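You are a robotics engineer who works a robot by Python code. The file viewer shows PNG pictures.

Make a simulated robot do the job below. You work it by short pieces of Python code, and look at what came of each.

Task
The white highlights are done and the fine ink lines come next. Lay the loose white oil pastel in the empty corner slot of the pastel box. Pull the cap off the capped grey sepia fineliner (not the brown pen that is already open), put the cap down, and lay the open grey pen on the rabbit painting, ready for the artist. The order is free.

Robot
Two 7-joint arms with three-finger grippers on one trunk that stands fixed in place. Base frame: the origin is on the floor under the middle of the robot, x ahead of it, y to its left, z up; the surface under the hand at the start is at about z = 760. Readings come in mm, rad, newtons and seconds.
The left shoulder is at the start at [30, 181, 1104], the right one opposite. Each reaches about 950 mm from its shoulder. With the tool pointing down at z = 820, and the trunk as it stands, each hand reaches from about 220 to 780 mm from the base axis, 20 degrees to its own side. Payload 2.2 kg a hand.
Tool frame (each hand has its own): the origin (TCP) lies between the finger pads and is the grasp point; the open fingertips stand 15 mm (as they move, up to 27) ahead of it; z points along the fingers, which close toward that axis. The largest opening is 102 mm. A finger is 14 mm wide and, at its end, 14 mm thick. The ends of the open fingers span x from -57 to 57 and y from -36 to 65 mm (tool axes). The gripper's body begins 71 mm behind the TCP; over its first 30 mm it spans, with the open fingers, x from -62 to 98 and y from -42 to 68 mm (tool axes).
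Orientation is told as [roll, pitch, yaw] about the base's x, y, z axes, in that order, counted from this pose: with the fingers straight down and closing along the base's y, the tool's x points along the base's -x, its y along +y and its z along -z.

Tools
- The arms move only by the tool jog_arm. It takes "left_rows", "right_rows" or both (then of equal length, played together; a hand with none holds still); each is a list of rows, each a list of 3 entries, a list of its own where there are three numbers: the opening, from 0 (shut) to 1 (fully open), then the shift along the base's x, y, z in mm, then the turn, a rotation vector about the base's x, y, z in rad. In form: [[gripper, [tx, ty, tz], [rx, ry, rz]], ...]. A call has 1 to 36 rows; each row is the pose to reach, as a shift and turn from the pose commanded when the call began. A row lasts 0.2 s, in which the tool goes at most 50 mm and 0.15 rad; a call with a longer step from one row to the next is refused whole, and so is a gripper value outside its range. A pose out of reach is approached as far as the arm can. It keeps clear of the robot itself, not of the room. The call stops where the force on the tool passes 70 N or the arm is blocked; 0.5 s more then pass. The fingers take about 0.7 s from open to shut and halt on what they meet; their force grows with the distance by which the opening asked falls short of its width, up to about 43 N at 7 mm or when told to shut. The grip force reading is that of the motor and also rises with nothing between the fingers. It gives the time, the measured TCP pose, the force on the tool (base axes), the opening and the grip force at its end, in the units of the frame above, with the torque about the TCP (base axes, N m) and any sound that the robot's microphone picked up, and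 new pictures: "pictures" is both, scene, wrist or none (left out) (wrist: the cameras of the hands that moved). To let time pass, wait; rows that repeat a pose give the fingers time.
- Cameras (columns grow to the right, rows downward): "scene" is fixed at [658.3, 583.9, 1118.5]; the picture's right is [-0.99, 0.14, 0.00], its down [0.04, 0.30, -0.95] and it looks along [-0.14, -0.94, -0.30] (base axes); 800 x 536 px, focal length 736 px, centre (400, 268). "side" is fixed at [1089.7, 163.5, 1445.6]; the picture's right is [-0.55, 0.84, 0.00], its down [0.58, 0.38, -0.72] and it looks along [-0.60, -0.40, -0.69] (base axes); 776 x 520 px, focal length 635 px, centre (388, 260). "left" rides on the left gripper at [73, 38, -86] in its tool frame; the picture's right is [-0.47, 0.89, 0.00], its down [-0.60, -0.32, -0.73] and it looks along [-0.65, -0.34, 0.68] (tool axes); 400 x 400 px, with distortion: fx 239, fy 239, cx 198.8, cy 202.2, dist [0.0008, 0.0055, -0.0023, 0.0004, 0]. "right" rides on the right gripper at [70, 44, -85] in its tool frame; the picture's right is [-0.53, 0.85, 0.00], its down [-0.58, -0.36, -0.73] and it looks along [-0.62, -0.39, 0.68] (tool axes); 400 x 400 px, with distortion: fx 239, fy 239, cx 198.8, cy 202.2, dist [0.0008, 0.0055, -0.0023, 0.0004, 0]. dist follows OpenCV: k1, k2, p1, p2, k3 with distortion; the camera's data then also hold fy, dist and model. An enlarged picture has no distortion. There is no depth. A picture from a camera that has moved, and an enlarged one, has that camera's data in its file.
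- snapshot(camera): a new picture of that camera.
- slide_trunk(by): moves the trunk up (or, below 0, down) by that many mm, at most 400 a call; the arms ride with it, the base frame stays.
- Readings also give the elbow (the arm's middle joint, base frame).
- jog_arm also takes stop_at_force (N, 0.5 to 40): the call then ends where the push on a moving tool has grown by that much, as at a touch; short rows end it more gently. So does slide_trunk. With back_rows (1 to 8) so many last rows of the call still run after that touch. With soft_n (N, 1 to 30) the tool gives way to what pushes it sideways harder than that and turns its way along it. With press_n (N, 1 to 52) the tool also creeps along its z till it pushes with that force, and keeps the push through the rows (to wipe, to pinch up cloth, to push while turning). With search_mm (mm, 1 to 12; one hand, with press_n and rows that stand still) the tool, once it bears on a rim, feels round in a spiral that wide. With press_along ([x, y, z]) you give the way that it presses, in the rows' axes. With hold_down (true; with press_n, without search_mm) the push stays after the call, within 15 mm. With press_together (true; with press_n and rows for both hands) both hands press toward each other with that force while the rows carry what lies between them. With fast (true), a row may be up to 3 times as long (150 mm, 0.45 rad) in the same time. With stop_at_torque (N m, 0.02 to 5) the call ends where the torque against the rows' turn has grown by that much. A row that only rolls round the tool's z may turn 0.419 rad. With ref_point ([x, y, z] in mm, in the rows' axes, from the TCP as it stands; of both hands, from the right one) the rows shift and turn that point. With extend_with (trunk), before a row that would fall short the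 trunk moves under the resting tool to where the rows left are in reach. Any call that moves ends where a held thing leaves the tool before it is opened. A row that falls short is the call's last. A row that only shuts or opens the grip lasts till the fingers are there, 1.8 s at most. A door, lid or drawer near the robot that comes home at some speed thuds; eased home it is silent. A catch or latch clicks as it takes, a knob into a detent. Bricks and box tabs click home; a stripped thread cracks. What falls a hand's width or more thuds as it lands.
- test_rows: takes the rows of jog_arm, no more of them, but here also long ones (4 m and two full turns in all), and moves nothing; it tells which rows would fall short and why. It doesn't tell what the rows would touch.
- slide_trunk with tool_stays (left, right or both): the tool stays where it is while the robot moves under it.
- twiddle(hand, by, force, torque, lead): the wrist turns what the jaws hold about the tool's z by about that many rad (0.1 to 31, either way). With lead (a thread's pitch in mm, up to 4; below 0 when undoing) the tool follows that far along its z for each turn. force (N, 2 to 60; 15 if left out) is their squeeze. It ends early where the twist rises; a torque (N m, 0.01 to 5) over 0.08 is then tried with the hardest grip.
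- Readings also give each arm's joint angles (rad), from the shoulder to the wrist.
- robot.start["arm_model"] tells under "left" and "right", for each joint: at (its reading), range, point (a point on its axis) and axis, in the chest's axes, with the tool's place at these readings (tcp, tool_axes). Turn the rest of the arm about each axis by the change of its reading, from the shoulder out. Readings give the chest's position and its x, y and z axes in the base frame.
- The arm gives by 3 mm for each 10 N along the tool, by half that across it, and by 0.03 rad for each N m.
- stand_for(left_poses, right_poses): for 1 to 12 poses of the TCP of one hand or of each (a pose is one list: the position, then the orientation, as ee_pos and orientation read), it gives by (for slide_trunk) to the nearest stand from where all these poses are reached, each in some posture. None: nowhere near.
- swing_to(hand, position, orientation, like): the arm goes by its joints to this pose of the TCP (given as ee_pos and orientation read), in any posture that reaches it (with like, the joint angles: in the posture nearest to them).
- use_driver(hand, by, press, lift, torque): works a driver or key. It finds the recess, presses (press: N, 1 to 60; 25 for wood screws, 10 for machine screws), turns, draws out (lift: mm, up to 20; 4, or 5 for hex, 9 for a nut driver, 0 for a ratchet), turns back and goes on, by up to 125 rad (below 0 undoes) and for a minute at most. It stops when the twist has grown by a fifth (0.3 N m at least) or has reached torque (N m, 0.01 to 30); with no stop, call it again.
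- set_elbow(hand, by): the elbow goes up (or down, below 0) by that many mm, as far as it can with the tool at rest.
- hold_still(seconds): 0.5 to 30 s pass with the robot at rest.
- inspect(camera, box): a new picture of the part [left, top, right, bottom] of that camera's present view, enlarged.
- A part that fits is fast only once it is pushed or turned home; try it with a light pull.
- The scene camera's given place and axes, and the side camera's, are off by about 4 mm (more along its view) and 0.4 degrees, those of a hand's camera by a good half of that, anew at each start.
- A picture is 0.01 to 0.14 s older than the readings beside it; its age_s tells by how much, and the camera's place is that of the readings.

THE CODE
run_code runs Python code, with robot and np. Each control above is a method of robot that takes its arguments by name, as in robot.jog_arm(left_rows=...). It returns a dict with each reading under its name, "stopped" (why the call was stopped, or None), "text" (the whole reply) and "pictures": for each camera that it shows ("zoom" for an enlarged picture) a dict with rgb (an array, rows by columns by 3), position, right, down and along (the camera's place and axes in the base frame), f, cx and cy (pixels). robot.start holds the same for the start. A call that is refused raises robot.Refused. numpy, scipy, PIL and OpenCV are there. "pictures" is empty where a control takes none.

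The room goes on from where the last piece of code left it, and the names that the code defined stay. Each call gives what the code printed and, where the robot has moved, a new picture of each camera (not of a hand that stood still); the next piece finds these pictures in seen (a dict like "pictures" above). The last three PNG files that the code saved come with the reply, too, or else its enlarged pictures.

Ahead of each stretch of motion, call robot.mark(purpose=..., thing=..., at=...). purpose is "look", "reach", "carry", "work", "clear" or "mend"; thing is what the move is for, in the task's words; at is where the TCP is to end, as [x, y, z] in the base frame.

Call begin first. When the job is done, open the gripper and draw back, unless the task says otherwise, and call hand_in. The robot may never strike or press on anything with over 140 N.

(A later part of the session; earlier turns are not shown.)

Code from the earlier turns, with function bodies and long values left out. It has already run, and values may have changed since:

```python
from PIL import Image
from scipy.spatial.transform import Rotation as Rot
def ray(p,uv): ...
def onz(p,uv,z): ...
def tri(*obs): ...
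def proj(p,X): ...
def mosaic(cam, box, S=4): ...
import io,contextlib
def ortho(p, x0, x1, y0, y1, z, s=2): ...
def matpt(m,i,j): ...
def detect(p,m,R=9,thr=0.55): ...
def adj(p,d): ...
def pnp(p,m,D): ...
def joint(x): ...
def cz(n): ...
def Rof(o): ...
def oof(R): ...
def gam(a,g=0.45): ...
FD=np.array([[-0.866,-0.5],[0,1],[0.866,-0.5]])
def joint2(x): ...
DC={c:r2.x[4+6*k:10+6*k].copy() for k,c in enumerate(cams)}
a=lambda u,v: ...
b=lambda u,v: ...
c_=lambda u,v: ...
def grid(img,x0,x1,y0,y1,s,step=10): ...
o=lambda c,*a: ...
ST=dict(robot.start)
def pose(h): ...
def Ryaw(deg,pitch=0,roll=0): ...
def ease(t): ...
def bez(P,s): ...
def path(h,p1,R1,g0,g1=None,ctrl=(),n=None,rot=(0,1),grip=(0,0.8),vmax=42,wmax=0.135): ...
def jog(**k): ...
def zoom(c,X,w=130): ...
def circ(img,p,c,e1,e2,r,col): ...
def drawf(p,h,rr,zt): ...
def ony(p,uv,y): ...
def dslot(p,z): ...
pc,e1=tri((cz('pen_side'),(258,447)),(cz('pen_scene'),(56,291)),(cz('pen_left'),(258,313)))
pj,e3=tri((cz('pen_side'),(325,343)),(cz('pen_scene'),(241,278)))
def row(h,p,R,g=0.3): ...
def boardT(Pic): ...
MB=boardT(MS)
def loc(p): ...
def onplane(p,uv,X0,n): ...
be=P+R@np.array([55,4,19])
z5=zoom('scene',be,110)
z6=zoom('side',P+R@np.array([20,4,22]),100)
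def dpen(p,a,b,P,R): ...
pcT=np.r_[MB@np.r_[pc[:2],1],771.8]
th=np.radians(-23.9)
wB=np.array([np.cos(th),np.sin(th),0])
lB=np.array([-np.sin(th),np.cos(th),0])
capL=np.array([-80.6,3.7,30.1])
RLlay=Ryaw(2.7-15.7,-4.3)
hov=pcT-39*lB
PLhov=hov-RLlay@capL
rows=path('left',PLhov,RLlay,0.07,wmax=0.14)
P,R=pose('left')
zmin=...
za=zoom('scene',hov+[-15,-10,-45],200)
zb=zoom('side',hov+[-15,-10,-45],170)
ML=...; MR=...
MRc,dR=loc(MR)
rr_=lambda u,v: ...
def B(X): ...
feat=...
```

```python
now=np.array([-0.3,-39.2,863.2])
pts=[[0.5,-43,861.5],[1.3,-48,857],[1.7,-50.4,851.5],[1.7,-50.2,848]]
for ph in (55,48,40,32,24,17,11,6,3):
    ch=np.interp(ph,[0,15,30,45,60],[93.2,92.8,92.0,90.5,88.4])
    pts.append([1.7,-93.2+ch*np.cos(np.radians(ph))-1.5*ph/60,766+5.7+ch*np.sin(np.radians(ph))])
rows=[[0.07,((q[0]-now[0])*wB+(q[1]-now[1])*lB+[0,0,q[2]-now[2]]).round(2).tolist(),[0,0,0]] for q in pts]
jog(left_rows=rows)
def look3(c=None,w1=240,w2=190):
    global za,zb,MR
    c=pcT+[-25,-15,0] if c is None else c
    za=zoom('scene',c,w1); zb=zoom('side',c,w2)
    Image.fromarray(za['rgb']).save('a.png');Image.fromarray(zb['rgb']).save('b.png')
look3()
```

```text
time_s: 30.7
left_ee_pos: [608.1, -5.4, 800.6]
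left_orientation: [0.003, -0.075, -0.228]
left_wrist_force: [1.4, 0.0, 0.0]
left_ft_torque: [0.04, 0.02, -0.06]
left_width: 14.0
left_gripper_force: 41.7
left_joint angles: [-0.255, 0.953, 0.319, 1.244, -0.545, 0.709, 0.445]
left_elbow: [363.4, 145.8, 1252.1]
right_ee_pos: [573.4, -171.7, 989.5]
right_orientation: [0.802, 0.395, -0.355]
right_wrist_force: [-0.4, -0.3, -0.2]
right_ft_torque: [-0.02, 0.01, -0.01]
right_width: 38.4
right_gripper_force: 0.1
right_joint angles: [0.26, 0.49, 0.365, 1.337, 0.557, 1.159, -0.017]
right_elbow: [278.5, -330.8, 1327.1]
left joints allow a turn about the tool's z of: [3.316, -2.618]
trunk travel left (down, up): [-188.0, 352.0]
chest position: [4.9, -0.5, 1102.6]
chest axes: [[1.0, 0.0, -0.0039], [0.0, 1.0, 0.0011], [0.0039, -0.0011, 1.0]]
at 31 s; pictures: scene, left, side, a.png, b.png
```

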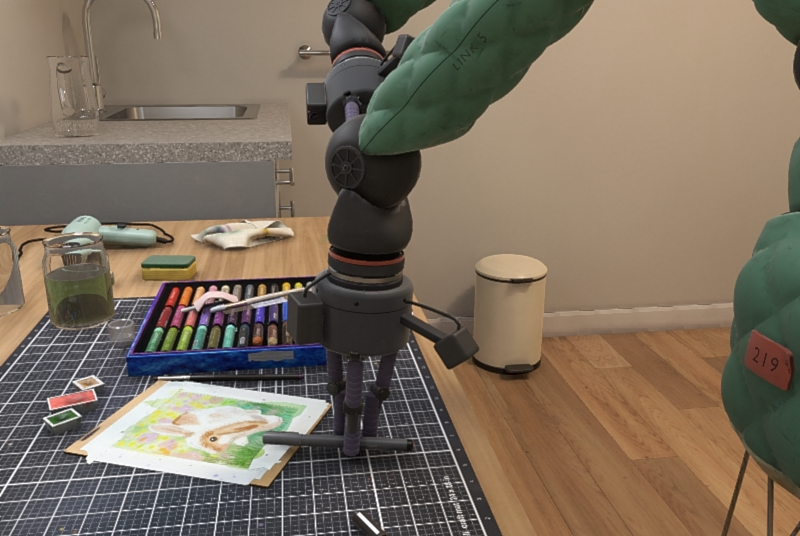

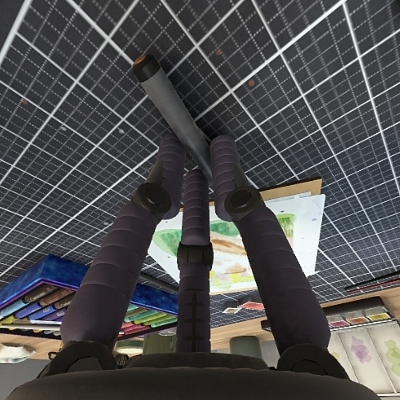

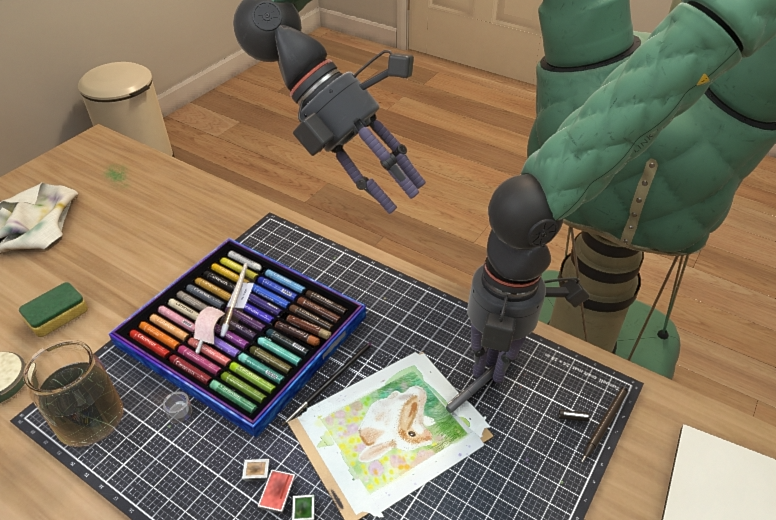

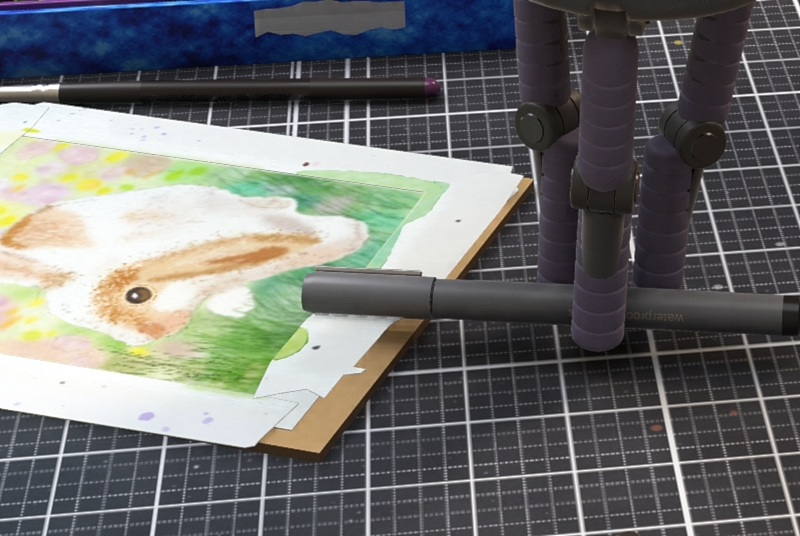

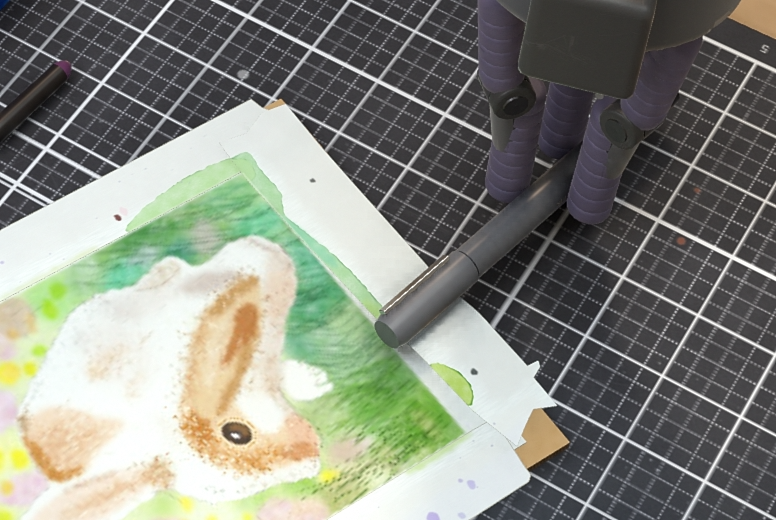

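```python
print(tri((za,(304,293)),(zb,(386,333))))
jog(left_rows=[[0.07,[0,0,-3],[0,0,0]],[0.07,[0,0,-6],[0,0,0]]],stop_at_force=5)
P,R=pose('left')
rv=(np.radians(2.1)*R[:,1]); dz=790.6-P[2]; print(dz)
jog(left_rows=[[0.23,[0,0,0],[0,0,0]],[0.23,[0.5,0,dz*0.6],(rv*0.7).tolist()],[0.23,[0.8,-0.2,dz],rv.tolist()]])
look3(pcT+[-60,0,0])
rr=ST['left_width']/2+8
Image.fromarray(drawf(za,'left',rr,27)).save('a.png');Image.fromarray(drawf(zb,'left',rr,27)).save('b.png')
```

```text
(array([689. , -19.4, 775.8]), [0.5, 0.5])
time_s: 31.7
left_ee_pos: [607.4, -4.4, 797.8]
left_orientation: [0.003, -0.075, -0.228]
left_wrist_force: [-0.1, -0.3, -1.1]
left_ft_torque: [-0.01, 0.0, -0.06]
left_width: 14.0
left_gripper_force: 41.8
left_joint angles: [-0.255, 0.953, 0.323, 1.244, -0.548, 0.705, 0.449]
left_elbow: [362.2, 144.0, 1252.8]
right_ee_pos: [573.4, -171.7, 989.4]
right_orientation: [0.802, 0.395, -0.355]
right_wrist_force: [0.1, 0.0, -0.6]
right_ft_torque: [-0.05, -0.02, -0.01]
right_width: 38.4
right_gripper_force: 0.1
right_joint angles: [0.26, 0.49, 0.363, 1.337, 0.557, 1.159, -0.017]
right_elbow: [278.5, -330.8, 1327.1]
left joints allow a turn about the tool's z of: [3.491, -2.618]
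trunk travel left (down, up): [-188.0, 352.0]
chest position: [4.8, -0.5, 1102.6]
chest axes: [[1.0, 0.0, -0.0038], [0.0, 1.0, 0.0011], [0.0038, -0.0011, 1.0]]
stopped in row 2 (left hand): the force on the tool changed by as much as was asked; the commanded pose now lies on the row's line, as far along as the tool got
-7.199999999999932
time_s: 33.5
left_ee_pos: [609.3, -4.4, 791.2]
left_orientation: [0.003, -0.041, -0.228]
left_wrist_force: [0.0, 1.4, 0.5]
left_ft_torque: [0.02, 0.01, -0.02]
left_width: 20.8
left_gripper_force: 0.1
left_joint angles: [-0.25, 0.997, 0.302, 1.203, -0.513, 0.752, 0.412]
left_elbow: [367.7, 140.9, 1240.3]
right_ee_pos: [573.3, -171.7, 989.5]
right_orientation: [0.802, 0.395, -0.355]
right_wrist_force: [-0.5, 0.5, -0.4]
right_ft_torque: [0.02, -0.03, 0.02]
right_width: 38.4
right_gripper_force: 0.1
right_joint angles: [0.26, 0.49, 0.365, 1.337, 0.557, 1.159, -0.017]
right_elbow: [278.5, -330.8, 1327.1]
left joints allow a turn about the tool's z of: [3.316, -2.618]
trunk travel left (down, up): [-188.0, 352.0]
chest position: [4.8, -0.5, 1102.6]
chest axes: [[1.0, 0.0, -0.0038], [0.0, 1.0, 0.0011], [0.0038, -0.0011, 1.0]]
at 34 s; pictures: scene, left, side, a.png, b.png
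```

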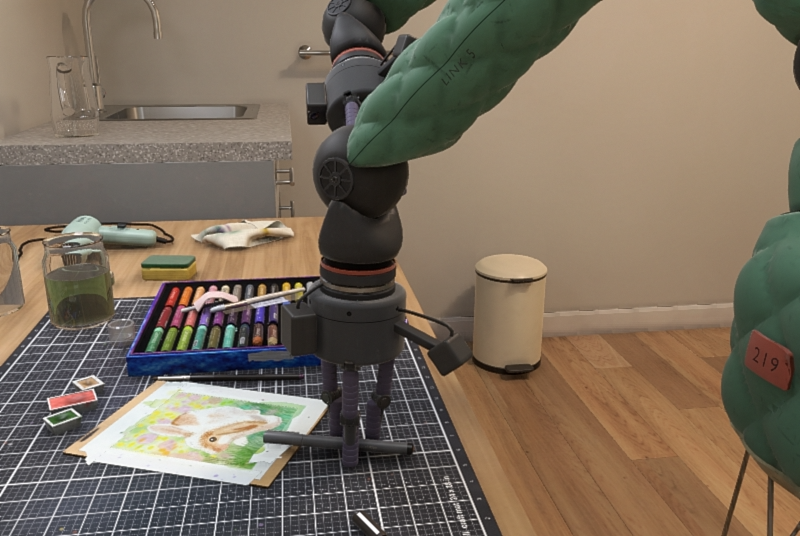

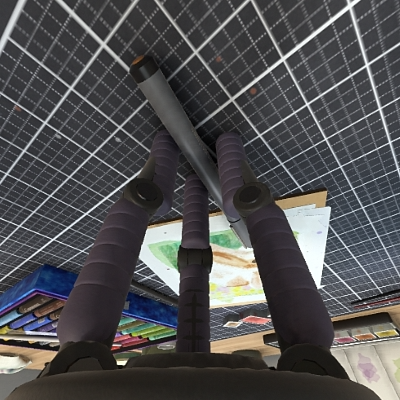

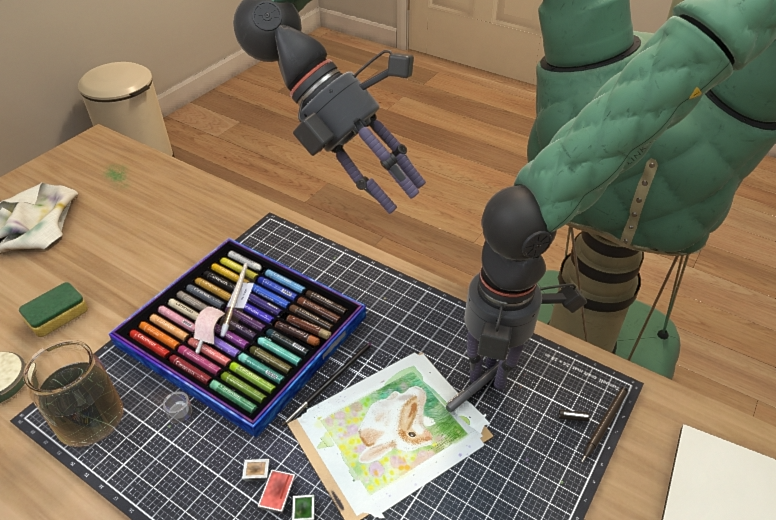

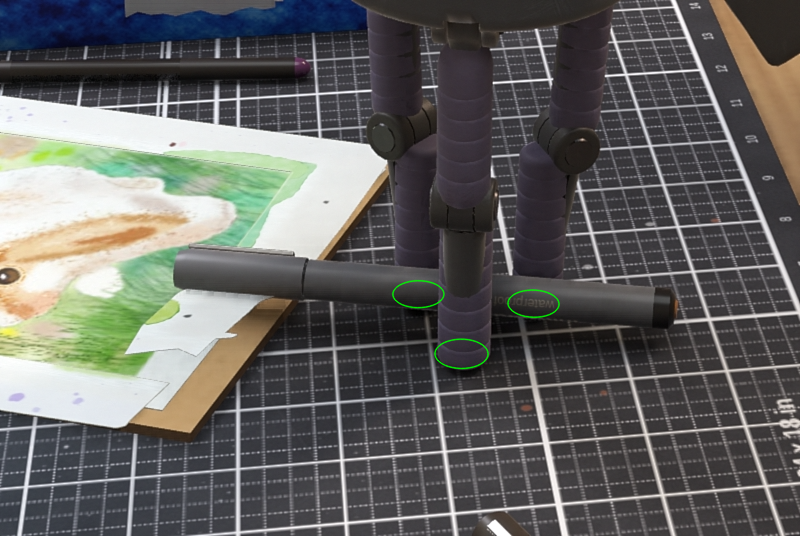

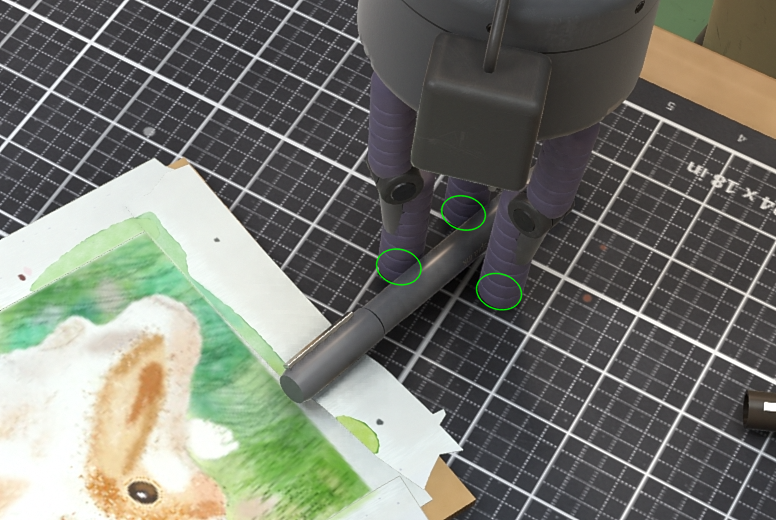

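```python
print('cap',tri((za,(176,268)),(zb,(292,388))),'joint',tri((za,(304,279)),(zb,(372,321))))
for k,a_,b_ in (('short far',(125,354),(412,488)),('short near',(211,356),(462,451)),('spot',(187,314),(380,422))):
    X,e=tri((za,a_),(zb,b_)); print(k,B(X),e)
X,e=tri((za,(326,201)),(zb,(216,240))); print('long spot',B(X),e)
with contextlib.redirect_stdout(io.StringIO()):
    z1=zoom('scene',pcT+[-12,5,3],80); z2=zoom('side',pcT+[-12,5,3],70)
    MR=mosaic('right',[0,0,400,400],4); ML=mosaic('left',[0,0,400,400],4)
    MS=adj(mosaic('side',[200,200,776,520],4),DC['side'])
MB=boardT(MS)
Image.fromarray(np.hstack([z1['rgb'][:520],z2['rgb']])).save('a.png')
Image.fromarray(gam(ML['rgb'][700:1150,500:1400],0.7)).resize((1350,675),Image.BICUBIC).save('b.png')
Image.fromarray(MR['rgb'][250:750,650:1150]).resize((1000,1000),Image.BICUBIC).save('c.png')
```

```text
cap (array([688.7, -19.7, 776.9]), [0.2, 0.2]) joint (array([654.3, -11.2, 775.9]), [0.5, 0.5])
short far [ -6.9  45.4 779.7] [0.1, 0.1]
short near [-27.9  42.4 779.7] [1.5, 1.5]
spot [-13.1  22.6 778.8] [0.2, 0.2]
long spot [-16.3 -64.2 766.2] [0.2, 0.2]
board: inliers 842 turn -13.1 shift [  2.6 -14.6]
at 51 s; pictures: a.png, b.png, c.png
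```

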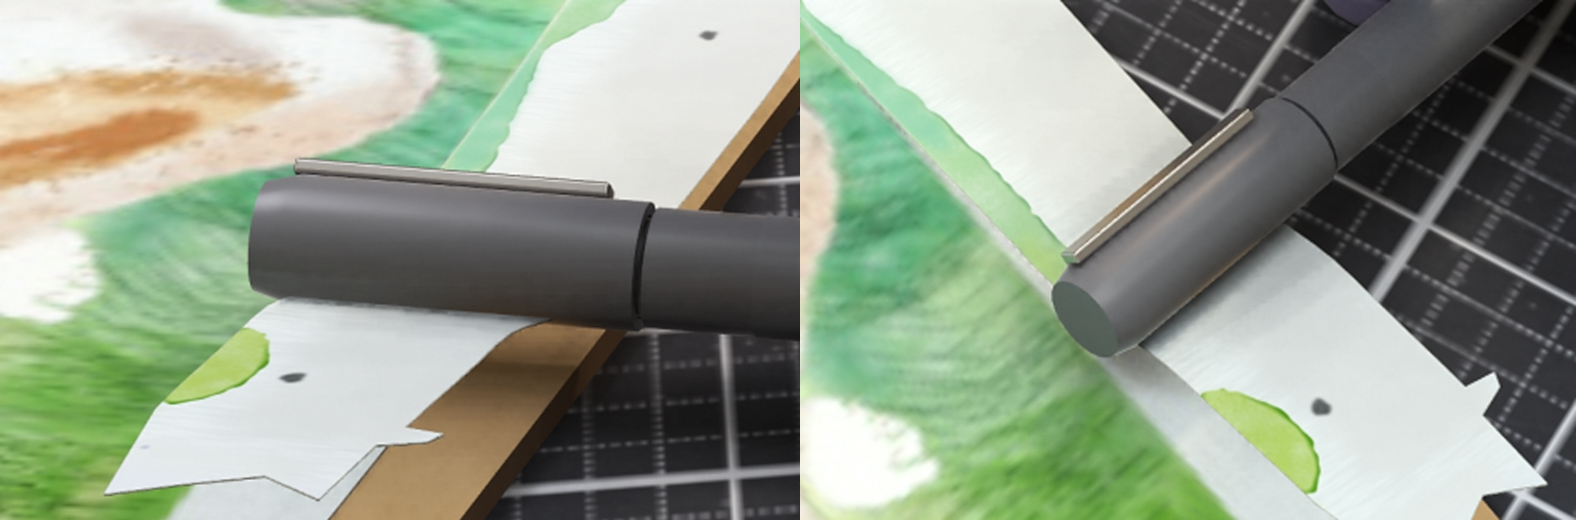

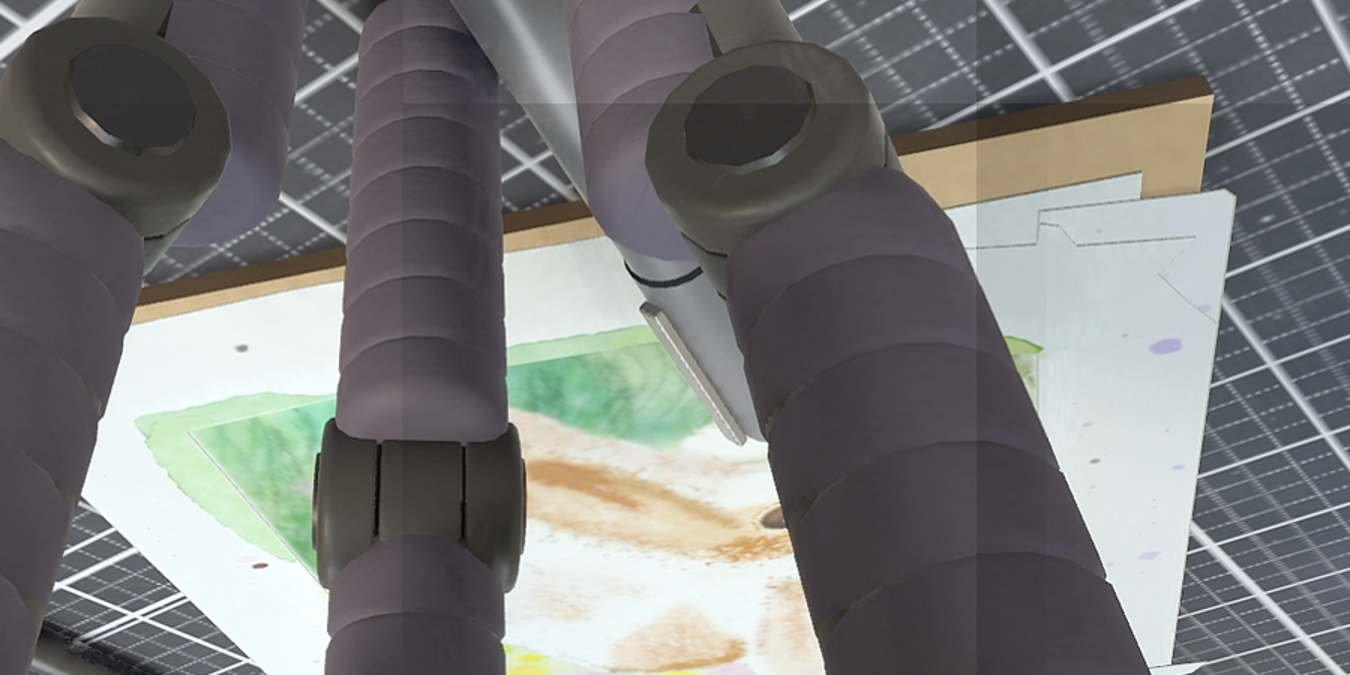

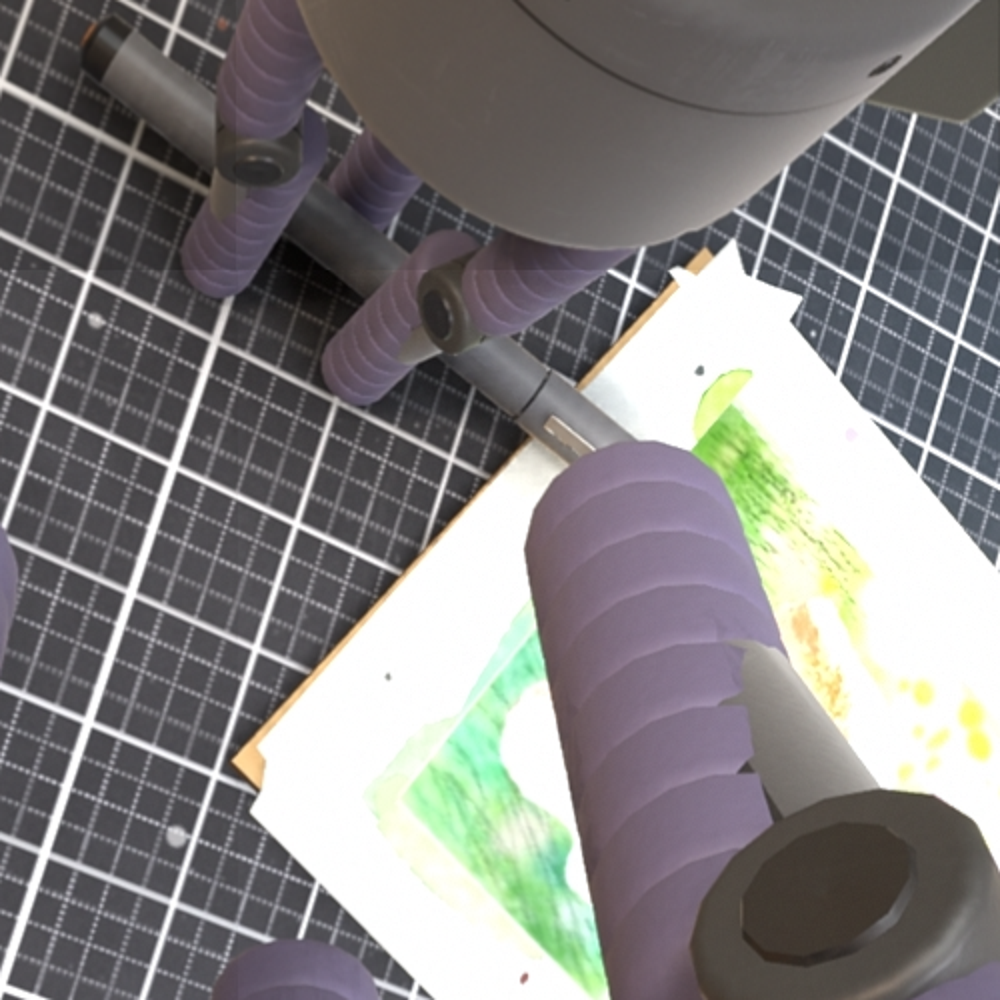

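```python
look3(pcT+[-60,0,0])
zr=adj(robot.inspect(camera='right',box=[162,62,288,188])['pictures']['zoom'],dR)
Image.fromarray(zr['rgb']).resize((1000,1000),Image.BICUBIC).save('c.png')
MRc=adj(MR,dR)
print('back',tri((za,(677,309)),(MRc,(650+90/2,250+36/2))))
print('joint',tri((za,(304,279)),(zb,(372,321)),(MRc,(650+531/2,250+394/2))))
print('tips',tri((za,(464,355)),(zb,(499,292))),tri((zb,(400,267)),(MRc,(650+355/2,250+375/2))),tri((zb,(464,213)),(MRc,(650+214/2,250+268/2))))
```

```text
back (array([557. ,  11.9, 771.7]), [0.4, 0.4])
joint (array([654.4, -11.4, 775.7]), [0.5, 0.6, 0.2])
tips (array([614. ,  13.4, 763.5]), [0.2, 0.2]) (array([623.5, -17.3, 763.7]), [0.7, 0.7]) (array([592.2, -10.3, 762. ]), [0.5, 0.5])
at 55 s; pictures: a.png, b.png, c.png
```

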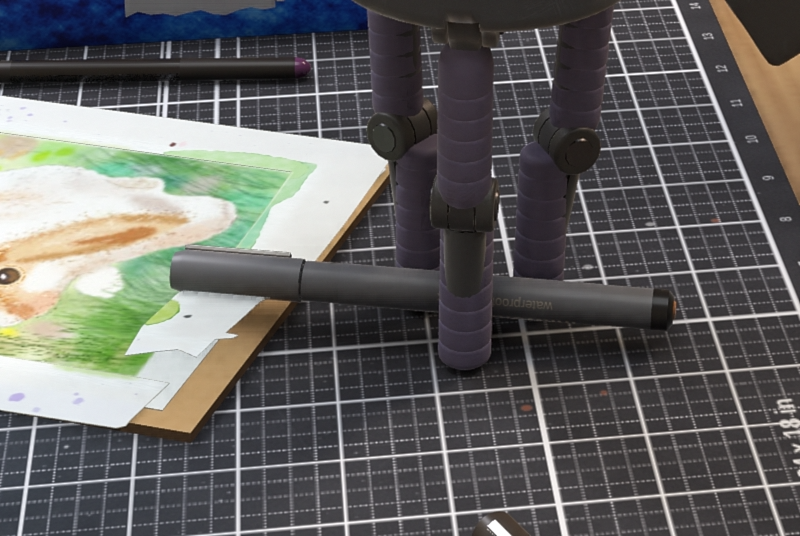

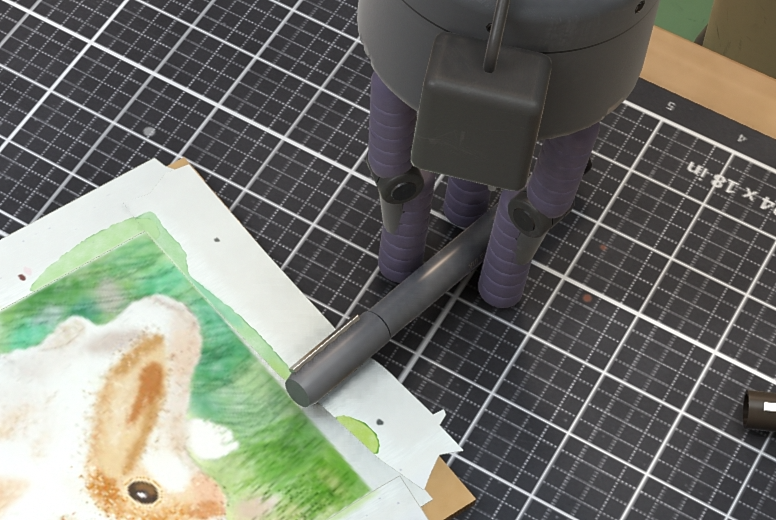

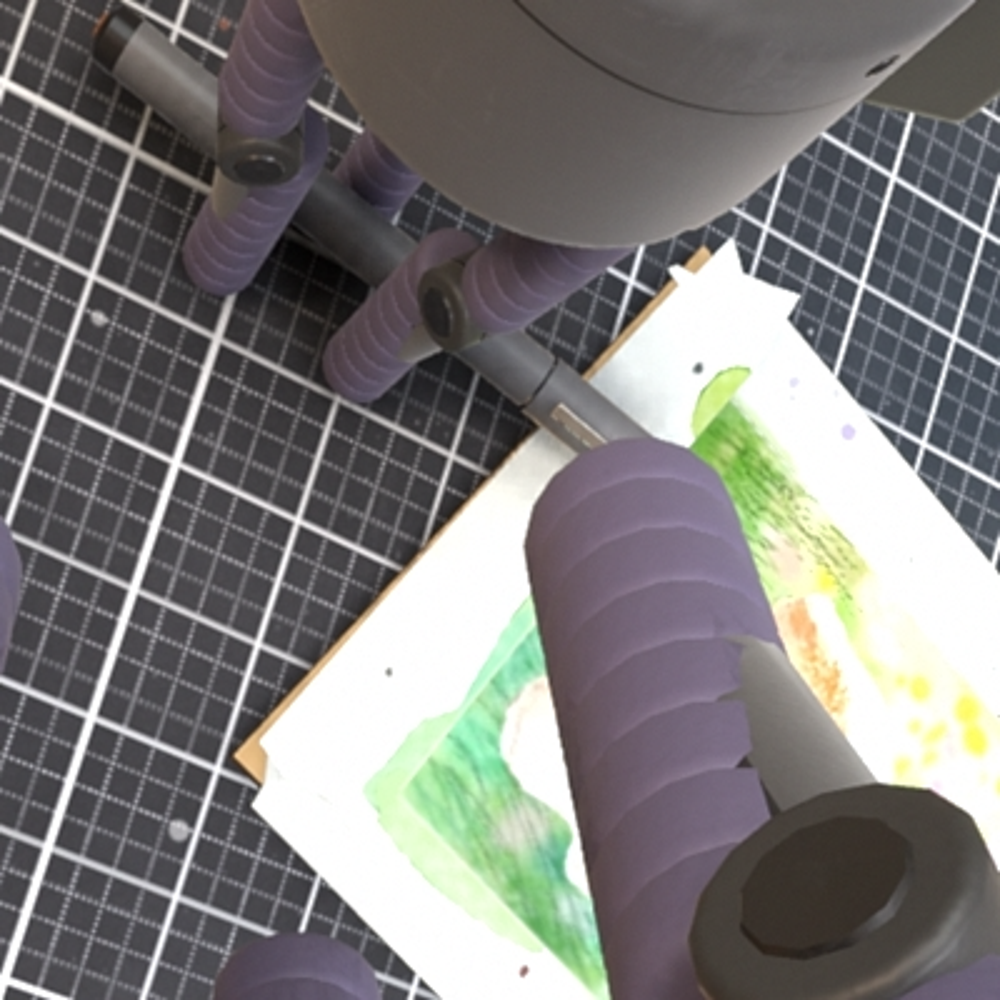

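```python
P,R=pose('left'); s_=(R[:,1]*1.0+[0,0,3.8]).tolist()
jog(left_rows=[[0.23,s_,[0,0,0]],[0.19,s_,[0,0,0]],[0.07,s_,[0,0,0]]])
RRp=Rot.from_euler('x',50,degrees=True).as_matrix()@Ryaw(25)
def lowest(R,rr,zt=27.5):
    dn=np.array([0,0,-1.]); e=dn-(dn@R[:,2])*R[:,2]; e/=np.linalg.norm(e)
    c=[R@np.r_[f*rr,zt]+7*e for f in FD]; return min(c,key=lambda q:q[2]),c
lo,c=lowest(RRp,0.25*51+7); print(np.round(c,1))
cp=pcT-13.5*wB-25*lB; cp[2]=766
PRp=cp-lo; print(cp,PRp)
robot.mark(purpose='mend',thing='hold the tape strip down on the rabbit painting',at=PRp.round(1).tolist())
h_=PRp+[0,-4,10]
rows=path('right',h_,RRp,0.4,0.25,ctrl=[h_+[0,-90,70]],rot=(0,0.75),grip=(0,0.6))
t=robot.test_rows(right_rows=rows)['text']; print(len(rows),t)
if t.startswith('every'): jog(right_rows=rows)
look3(pcT+[-20,-20,25],220,190)
```

```text
time_s: 58.6
left_ee_pos: [608.8, -4.8, 794.9]
left_orientation: [0.005, -0.037, -0.23]
left_wrist_force: [0.4, 0.0, -0.2]
left_mean force: [-0.26, 0.28, 0.38]
left_ft_torque: [0.03, 0.05, -0.03]
left_width: 13.8
left_gripper_force: 37.2
left_joint angles: [-0.251, 0.993, 0.298, 1.204, -0.51, 0.764, 0.407]
left_elbow: [365.9, 141.4, 1242.1]
right_ee_pos: [573.4, -171.7, 989.4]
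right_orientation: [0.802, 0.395, -0.355]
right_wrist_force: [0.1, -0.3, -0.1]
right_mean force: [0.01, -0.03, -0.24]
right_ft_torque: [-0.01, -0.06, -0.04]
right_width: 38.4
right_gripper_force: 0.1
right_joint angles: [0.26, 0.49, 0.365, 1.337, 0.557, 1.159, -0.017]
right_elbow: [278.5, -330.8, 1327.1]
left joints allow a turn about the tool's z of: [3.316, -2.618]
trunk travel left (down, up): [-188.0, 352.0]
chest position: [4.9, -0.6, 1102.6]
chest axes: [[1.0, 0.0, -0.0039], [0.0, 1.0, 0.0011], [0.0039, -0.0011, 1.0]]
[[ 19.7  15.5 -24.4]
 [ -8.3  28.1  -9.3]
 [-11.3   6.2 -35.4]]
[665.72785672 -35.37545062 766.        ] [677.05553662 -41.54311534 801.43206865]
12 every row is in reach
time_s: 61.7
left_ee_pos: [608.8, -2.9, 793.8]
left_orientation: [0.002, -0.034, -0.229]
left_wrist_force: [0.0, -0.1, 0.6]
left_ft_torque: [0.01, 0.0, -0.04]
left_width: 13.8
left_gripper_force: 36.9
left_joint angles: [-0.251, 0.99, 0.3, 1.206, -0.51, 0.763, 0.407]
left_elbow: [365.6, 143.2, 1244.5]
right_ee_pos: [677.4, -45.6, 809.4]
right_orientation: [0.826, -0.325, 0.289]
right_wrist_force: [0.7, -0.7, 0.5]
right_ft_torque: [-0.01, -0.01, -0.04]
right_width: 23.7
right_gripper_force: 0.1
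right_joint angles: [0.131, 1.105, 0.344, 0.81, 0.607, 1.045, -0.92]
right_elbow: [383.4, -247.2, 1155.1]
right joints allow a turn about the tool's z of: [3.84, -2.094]
trunk travel left (down, up): [-188.0, 352.0]
chest position: [4.9, 0.7, 1102.4]
chest axes: [[1.0, 0.0, -0.0044], [0.0, 1.0, 0.0006], [0.0044, -0.0006, 1.0]]
at 62 s; pictures: scene, right, left, side, a.png, b.png
```

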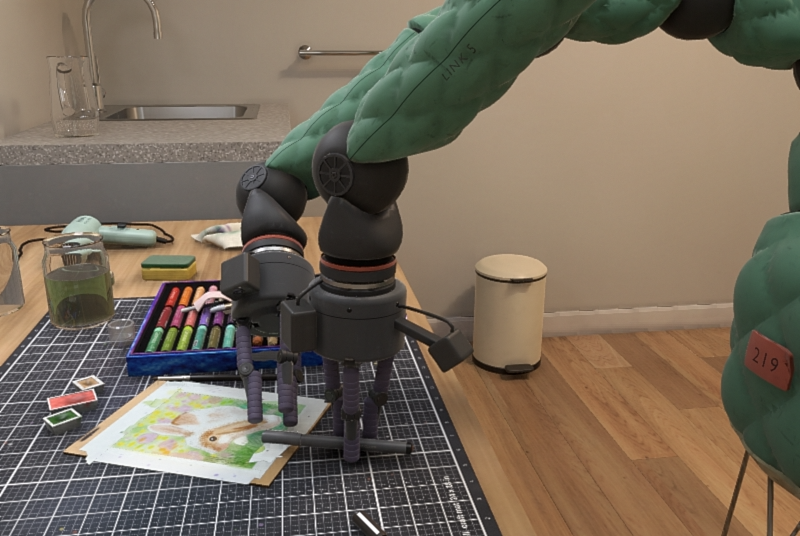

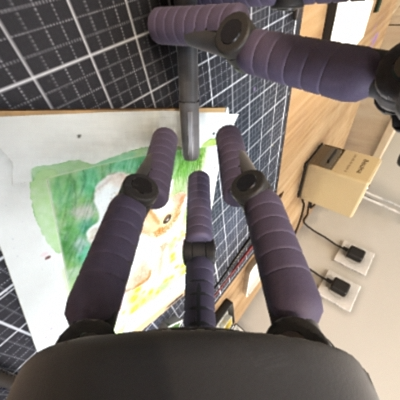

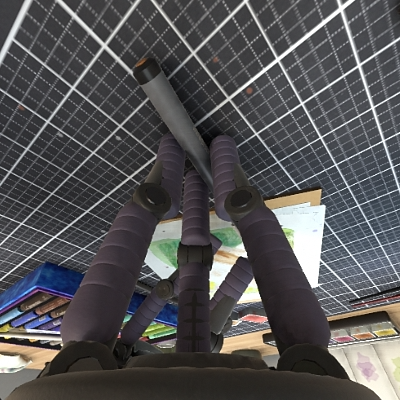

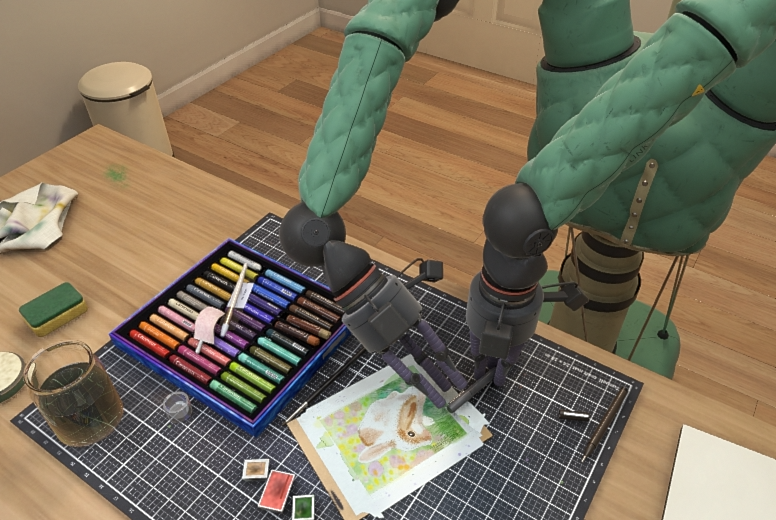

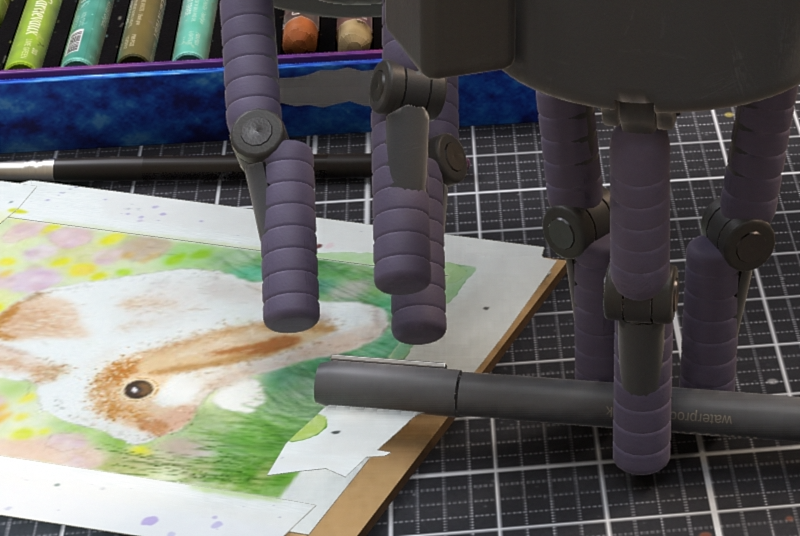

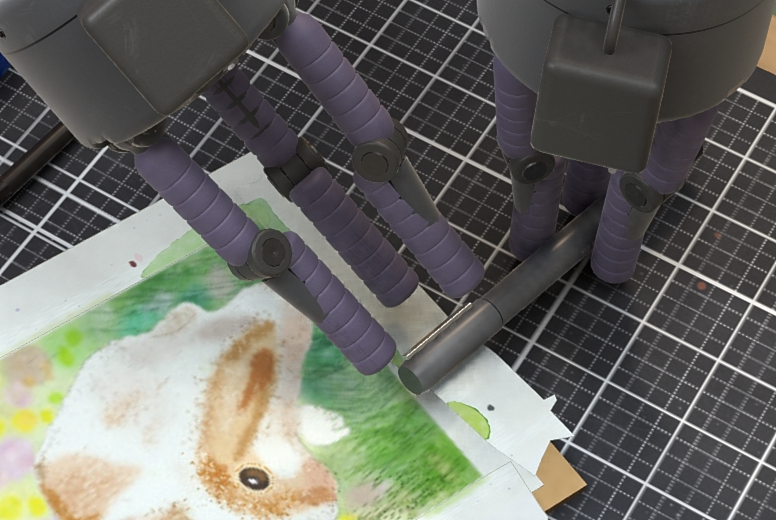

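```python
def brief(r):
    print({k:r[k] for k in r if any(s in k for s in ('ee_pos','orientation','force','width','time_s','stopped'))}); 
    print('\n'.join(l for l in r['text'].split('\n') if not l.startswith(('left_','right_','time_s','chest','trunk','left joints','right joints'))))
def jog(**k):
    r=robot.jog_arm(**k); ST.update(r); brief(r); return r
jog(right_rows=[[0.25,[1.5,1.5,-3.5],[0,0,0]],[0.25,[2,2.5,-6.5],[0,0,0]]])
jog(right_rows=[[0.25,[0,0,0],[0,0,0]]]*4,press_n=12,press_along=[0,0,-1],hold_down=True)
look3(pcT+[-20,-15,10],160,140)
```

```text
{'stopped': None, 'time_s': 66.1, 'left_ee_pos': [608.7, -2.9, 793.8], 'left_orientation': [0.002, -0.035, -0.23], 'left_wrist_force': [-0.6, -1.0, -0.1], 'left_width': 13.8, 'left_gripper_force': 36.9, 'right_ee_pos': [679.2, -42.4, 803.9], 'right_orientation': [0.826, -0.325, 0.289], 'right_wrist_force': [0.0, -0.2, 1.1], 'right_width': 23.7, 'right_gripper_force': 0.1}

{'stopped': None, 'time_s': 67.3, 'left_ee_pos': [608.9, -3.0, 793.8], 'left_orientation': [0.002, -0.035, -0.23], 'left_wrist_force': [0.4, 0.6, -0.5], 'left_mean force': [0.61, 0.14, 0.27], 'left_width': 13.8, 'left_gripper_force': 36.6, 'right_ee_pos': [678.0, -44.1, 798.2], 'right_orientation': [0.826, -0.324, 0.29], 'right_wrist_force': [-1.9, -3.1, 4.5], 'right_mean force': [-1.86, -1.54, 4.93], 'right_width': 23.7, 'right_gripper_force': 0.1}
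at 67 s; pictures: scene, right, side, a.png, b.png
```

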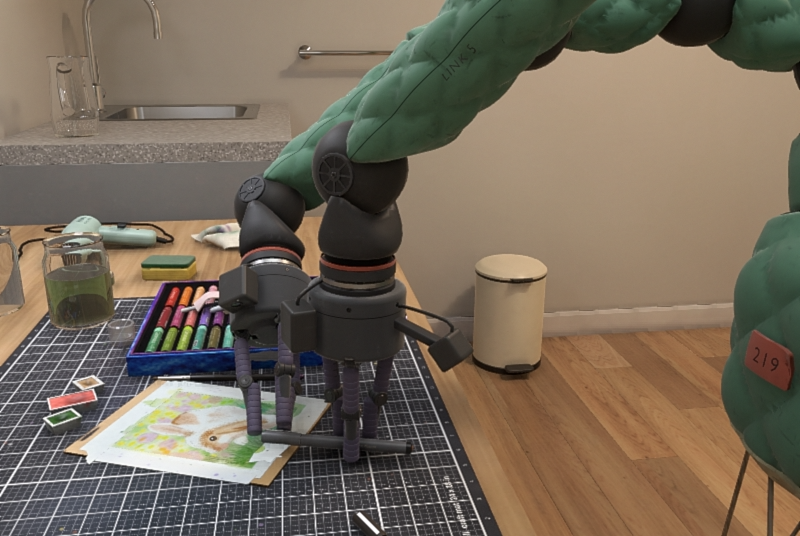

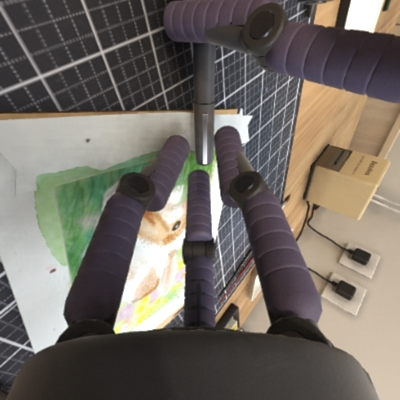

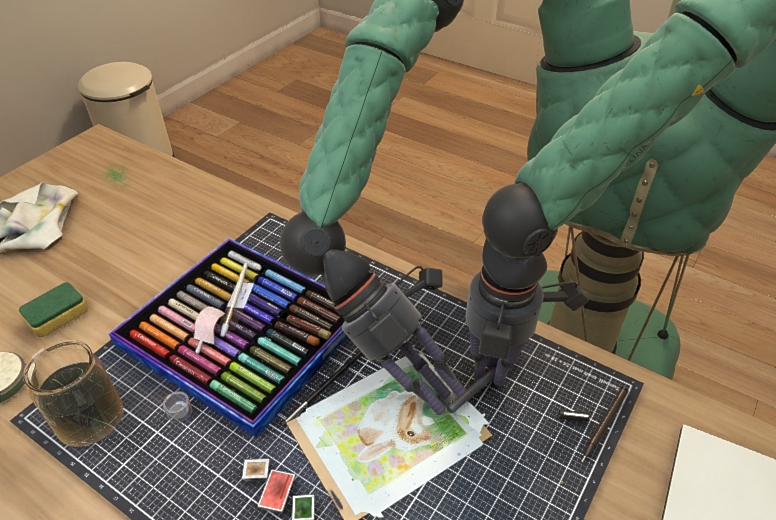

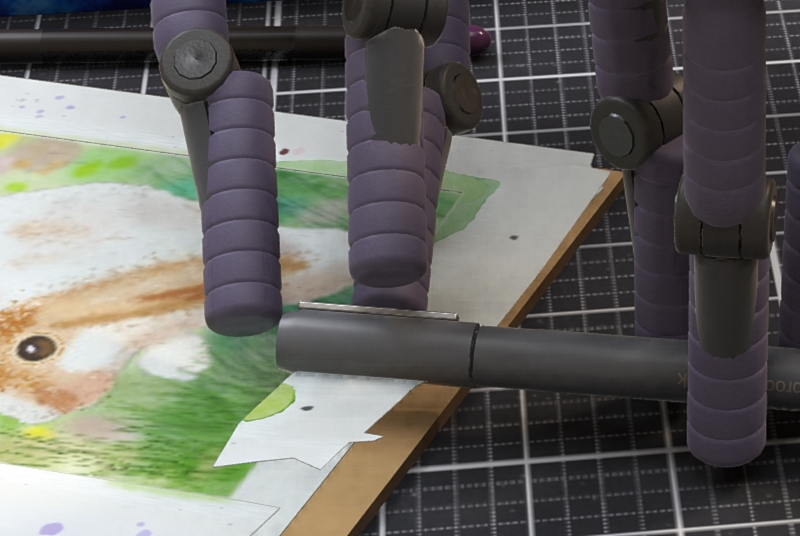

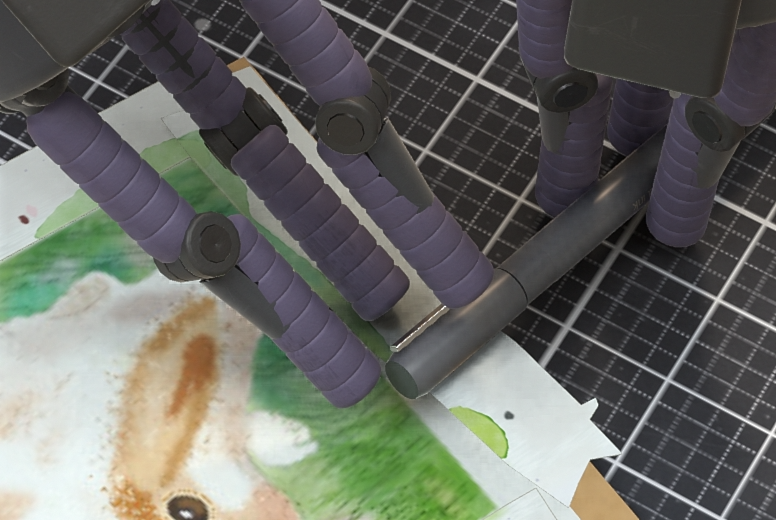

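```python
P,R=pose('left'); bk=R[:,0].copy(); bk[2]=0; bk/=np.linalg.norm(bk)
robot.mark(purpose='mend',thing='slide the grey fineliner off the tape strip',at=(P+bk*36).round(1).tolist())
jog(left_rows=[[0.07,(bk*s).round(2).tolist(),[0,0,0]] for s in (2,5,8,11,14)],stop_at_force=10)
look3(pcT+[-20,-15,10],200,170)
```

```text
{'stopped': None, 'time_s': 69.7, 'left_ee_pos': [597.0, -0.1, 794.3], 'left_orientation': [0.006, -0.039, -0.228], 'left_wrist_force': [0.0, 0.7, 0.0], 'left_width': 13.8, 'left_gripper_force': 37.2, 'right_ee_pos': [681.5, -41.5, 790.7], 'right_orientation': [0.834, -0.329, 0.283], 'right_wrist_force': [0.9, 2.5, 10.2], 'right_width': 25.3, 'right_gripper_force': 3.0}
heard: pop
at 70 s; pictures: scene, right, left, side, a.png, b.png
```

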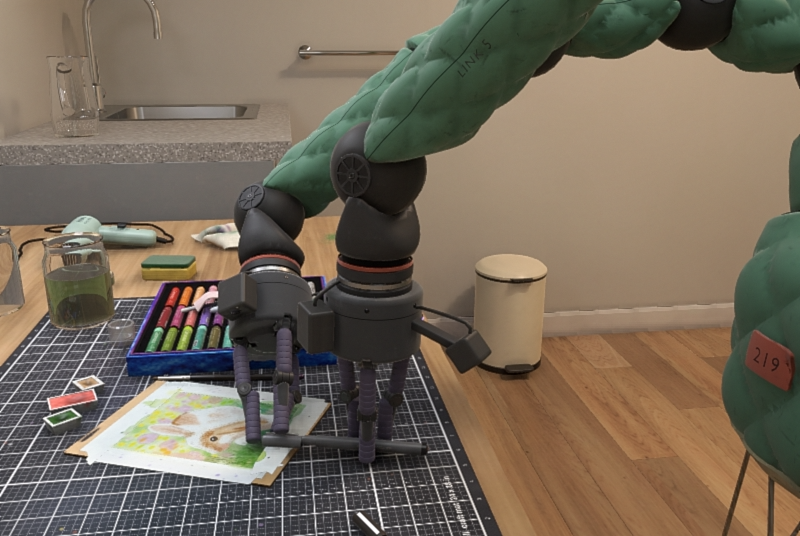

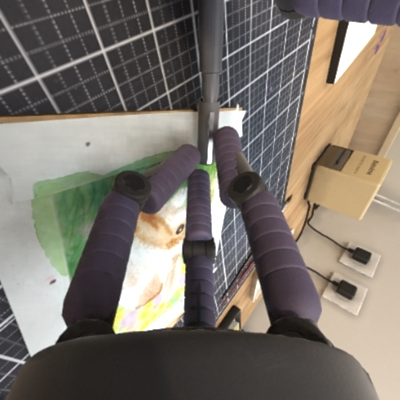

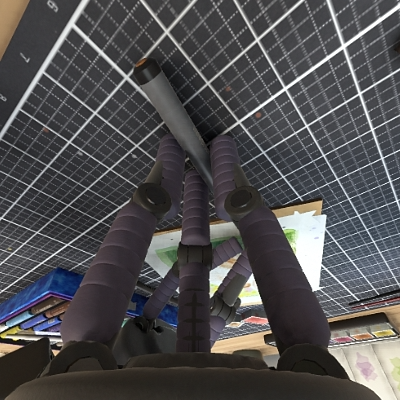

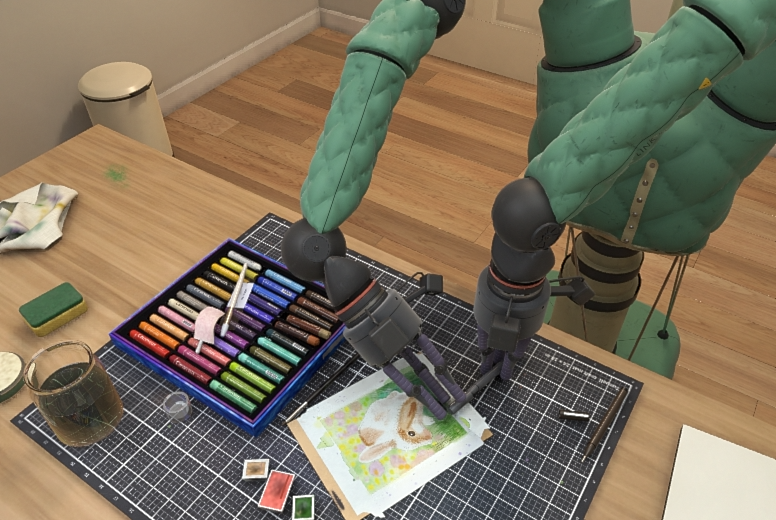

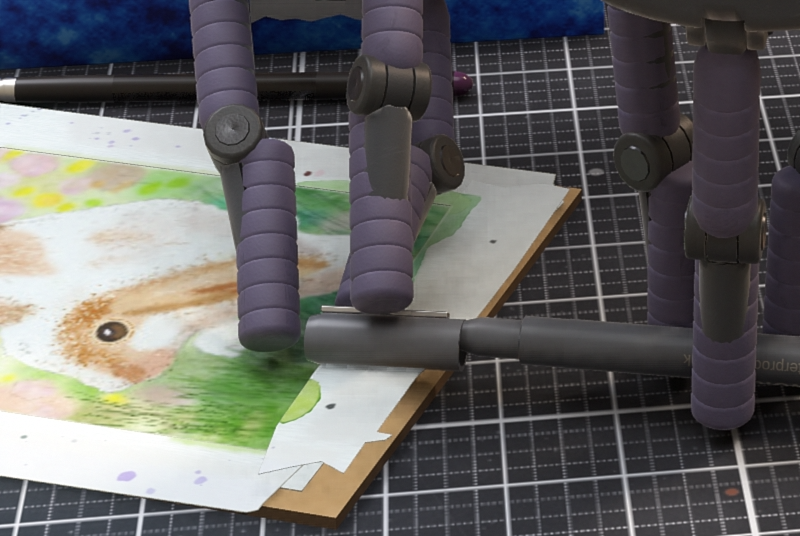

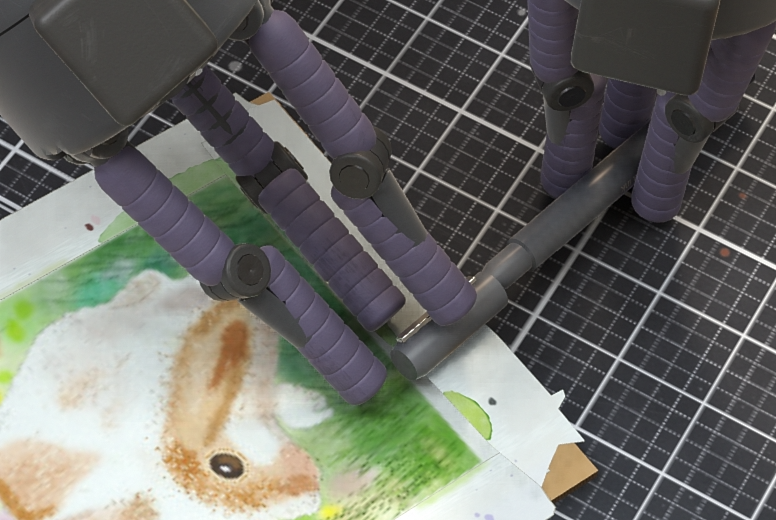

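```python
P,R=pose('left')
robot.mark(purpose='work',thing='pull the cap off the grey sepia fineliner',at=(P+bk*30+[0,0,-2]).round(1).tolist())
jog(left_rows=[[0.07,(bk*s+[0,0,z]).round(2).tolist(),[0,0,0]] for s,z in ((3,-0.8),(8,-1.6),(14,-2),(20,-2),(26,-2),(30,-2))],stop_at_force=8)
look3(pcT+[-30,-10,10],200,170)
zr=robot.inspect(camera='right',box=[110,40,290,220])['pictures']['zoom']
Image.fromarray(gam(zr['rgb'],0.7)).resize((800,800),Image.BICUBIC).save('c.png')
```

```text
{'stopped': None, 'time_s': 71.5, 'left_ee_pos': [566.9, 6.0, 793.0], 'left_orientation': [0.005, -0.041, -0.228], 'left_wrist_force': [-0.2, 0.0, -0.3], 'left_width': 13.8, 'left_gripper_force': 37.3, 'right_ee_pos': [682.4, -40.9, 790.6], 'right_orientation': [0.834, -0.331, 0.279], 'right_wrist_force': [1.8, 5.4, 12.2], 'right_width': 25.3, 'right_gripper_force': 4.1}
at 72 s; pictures: scene, left, side, a.png, b.png, c.png
```

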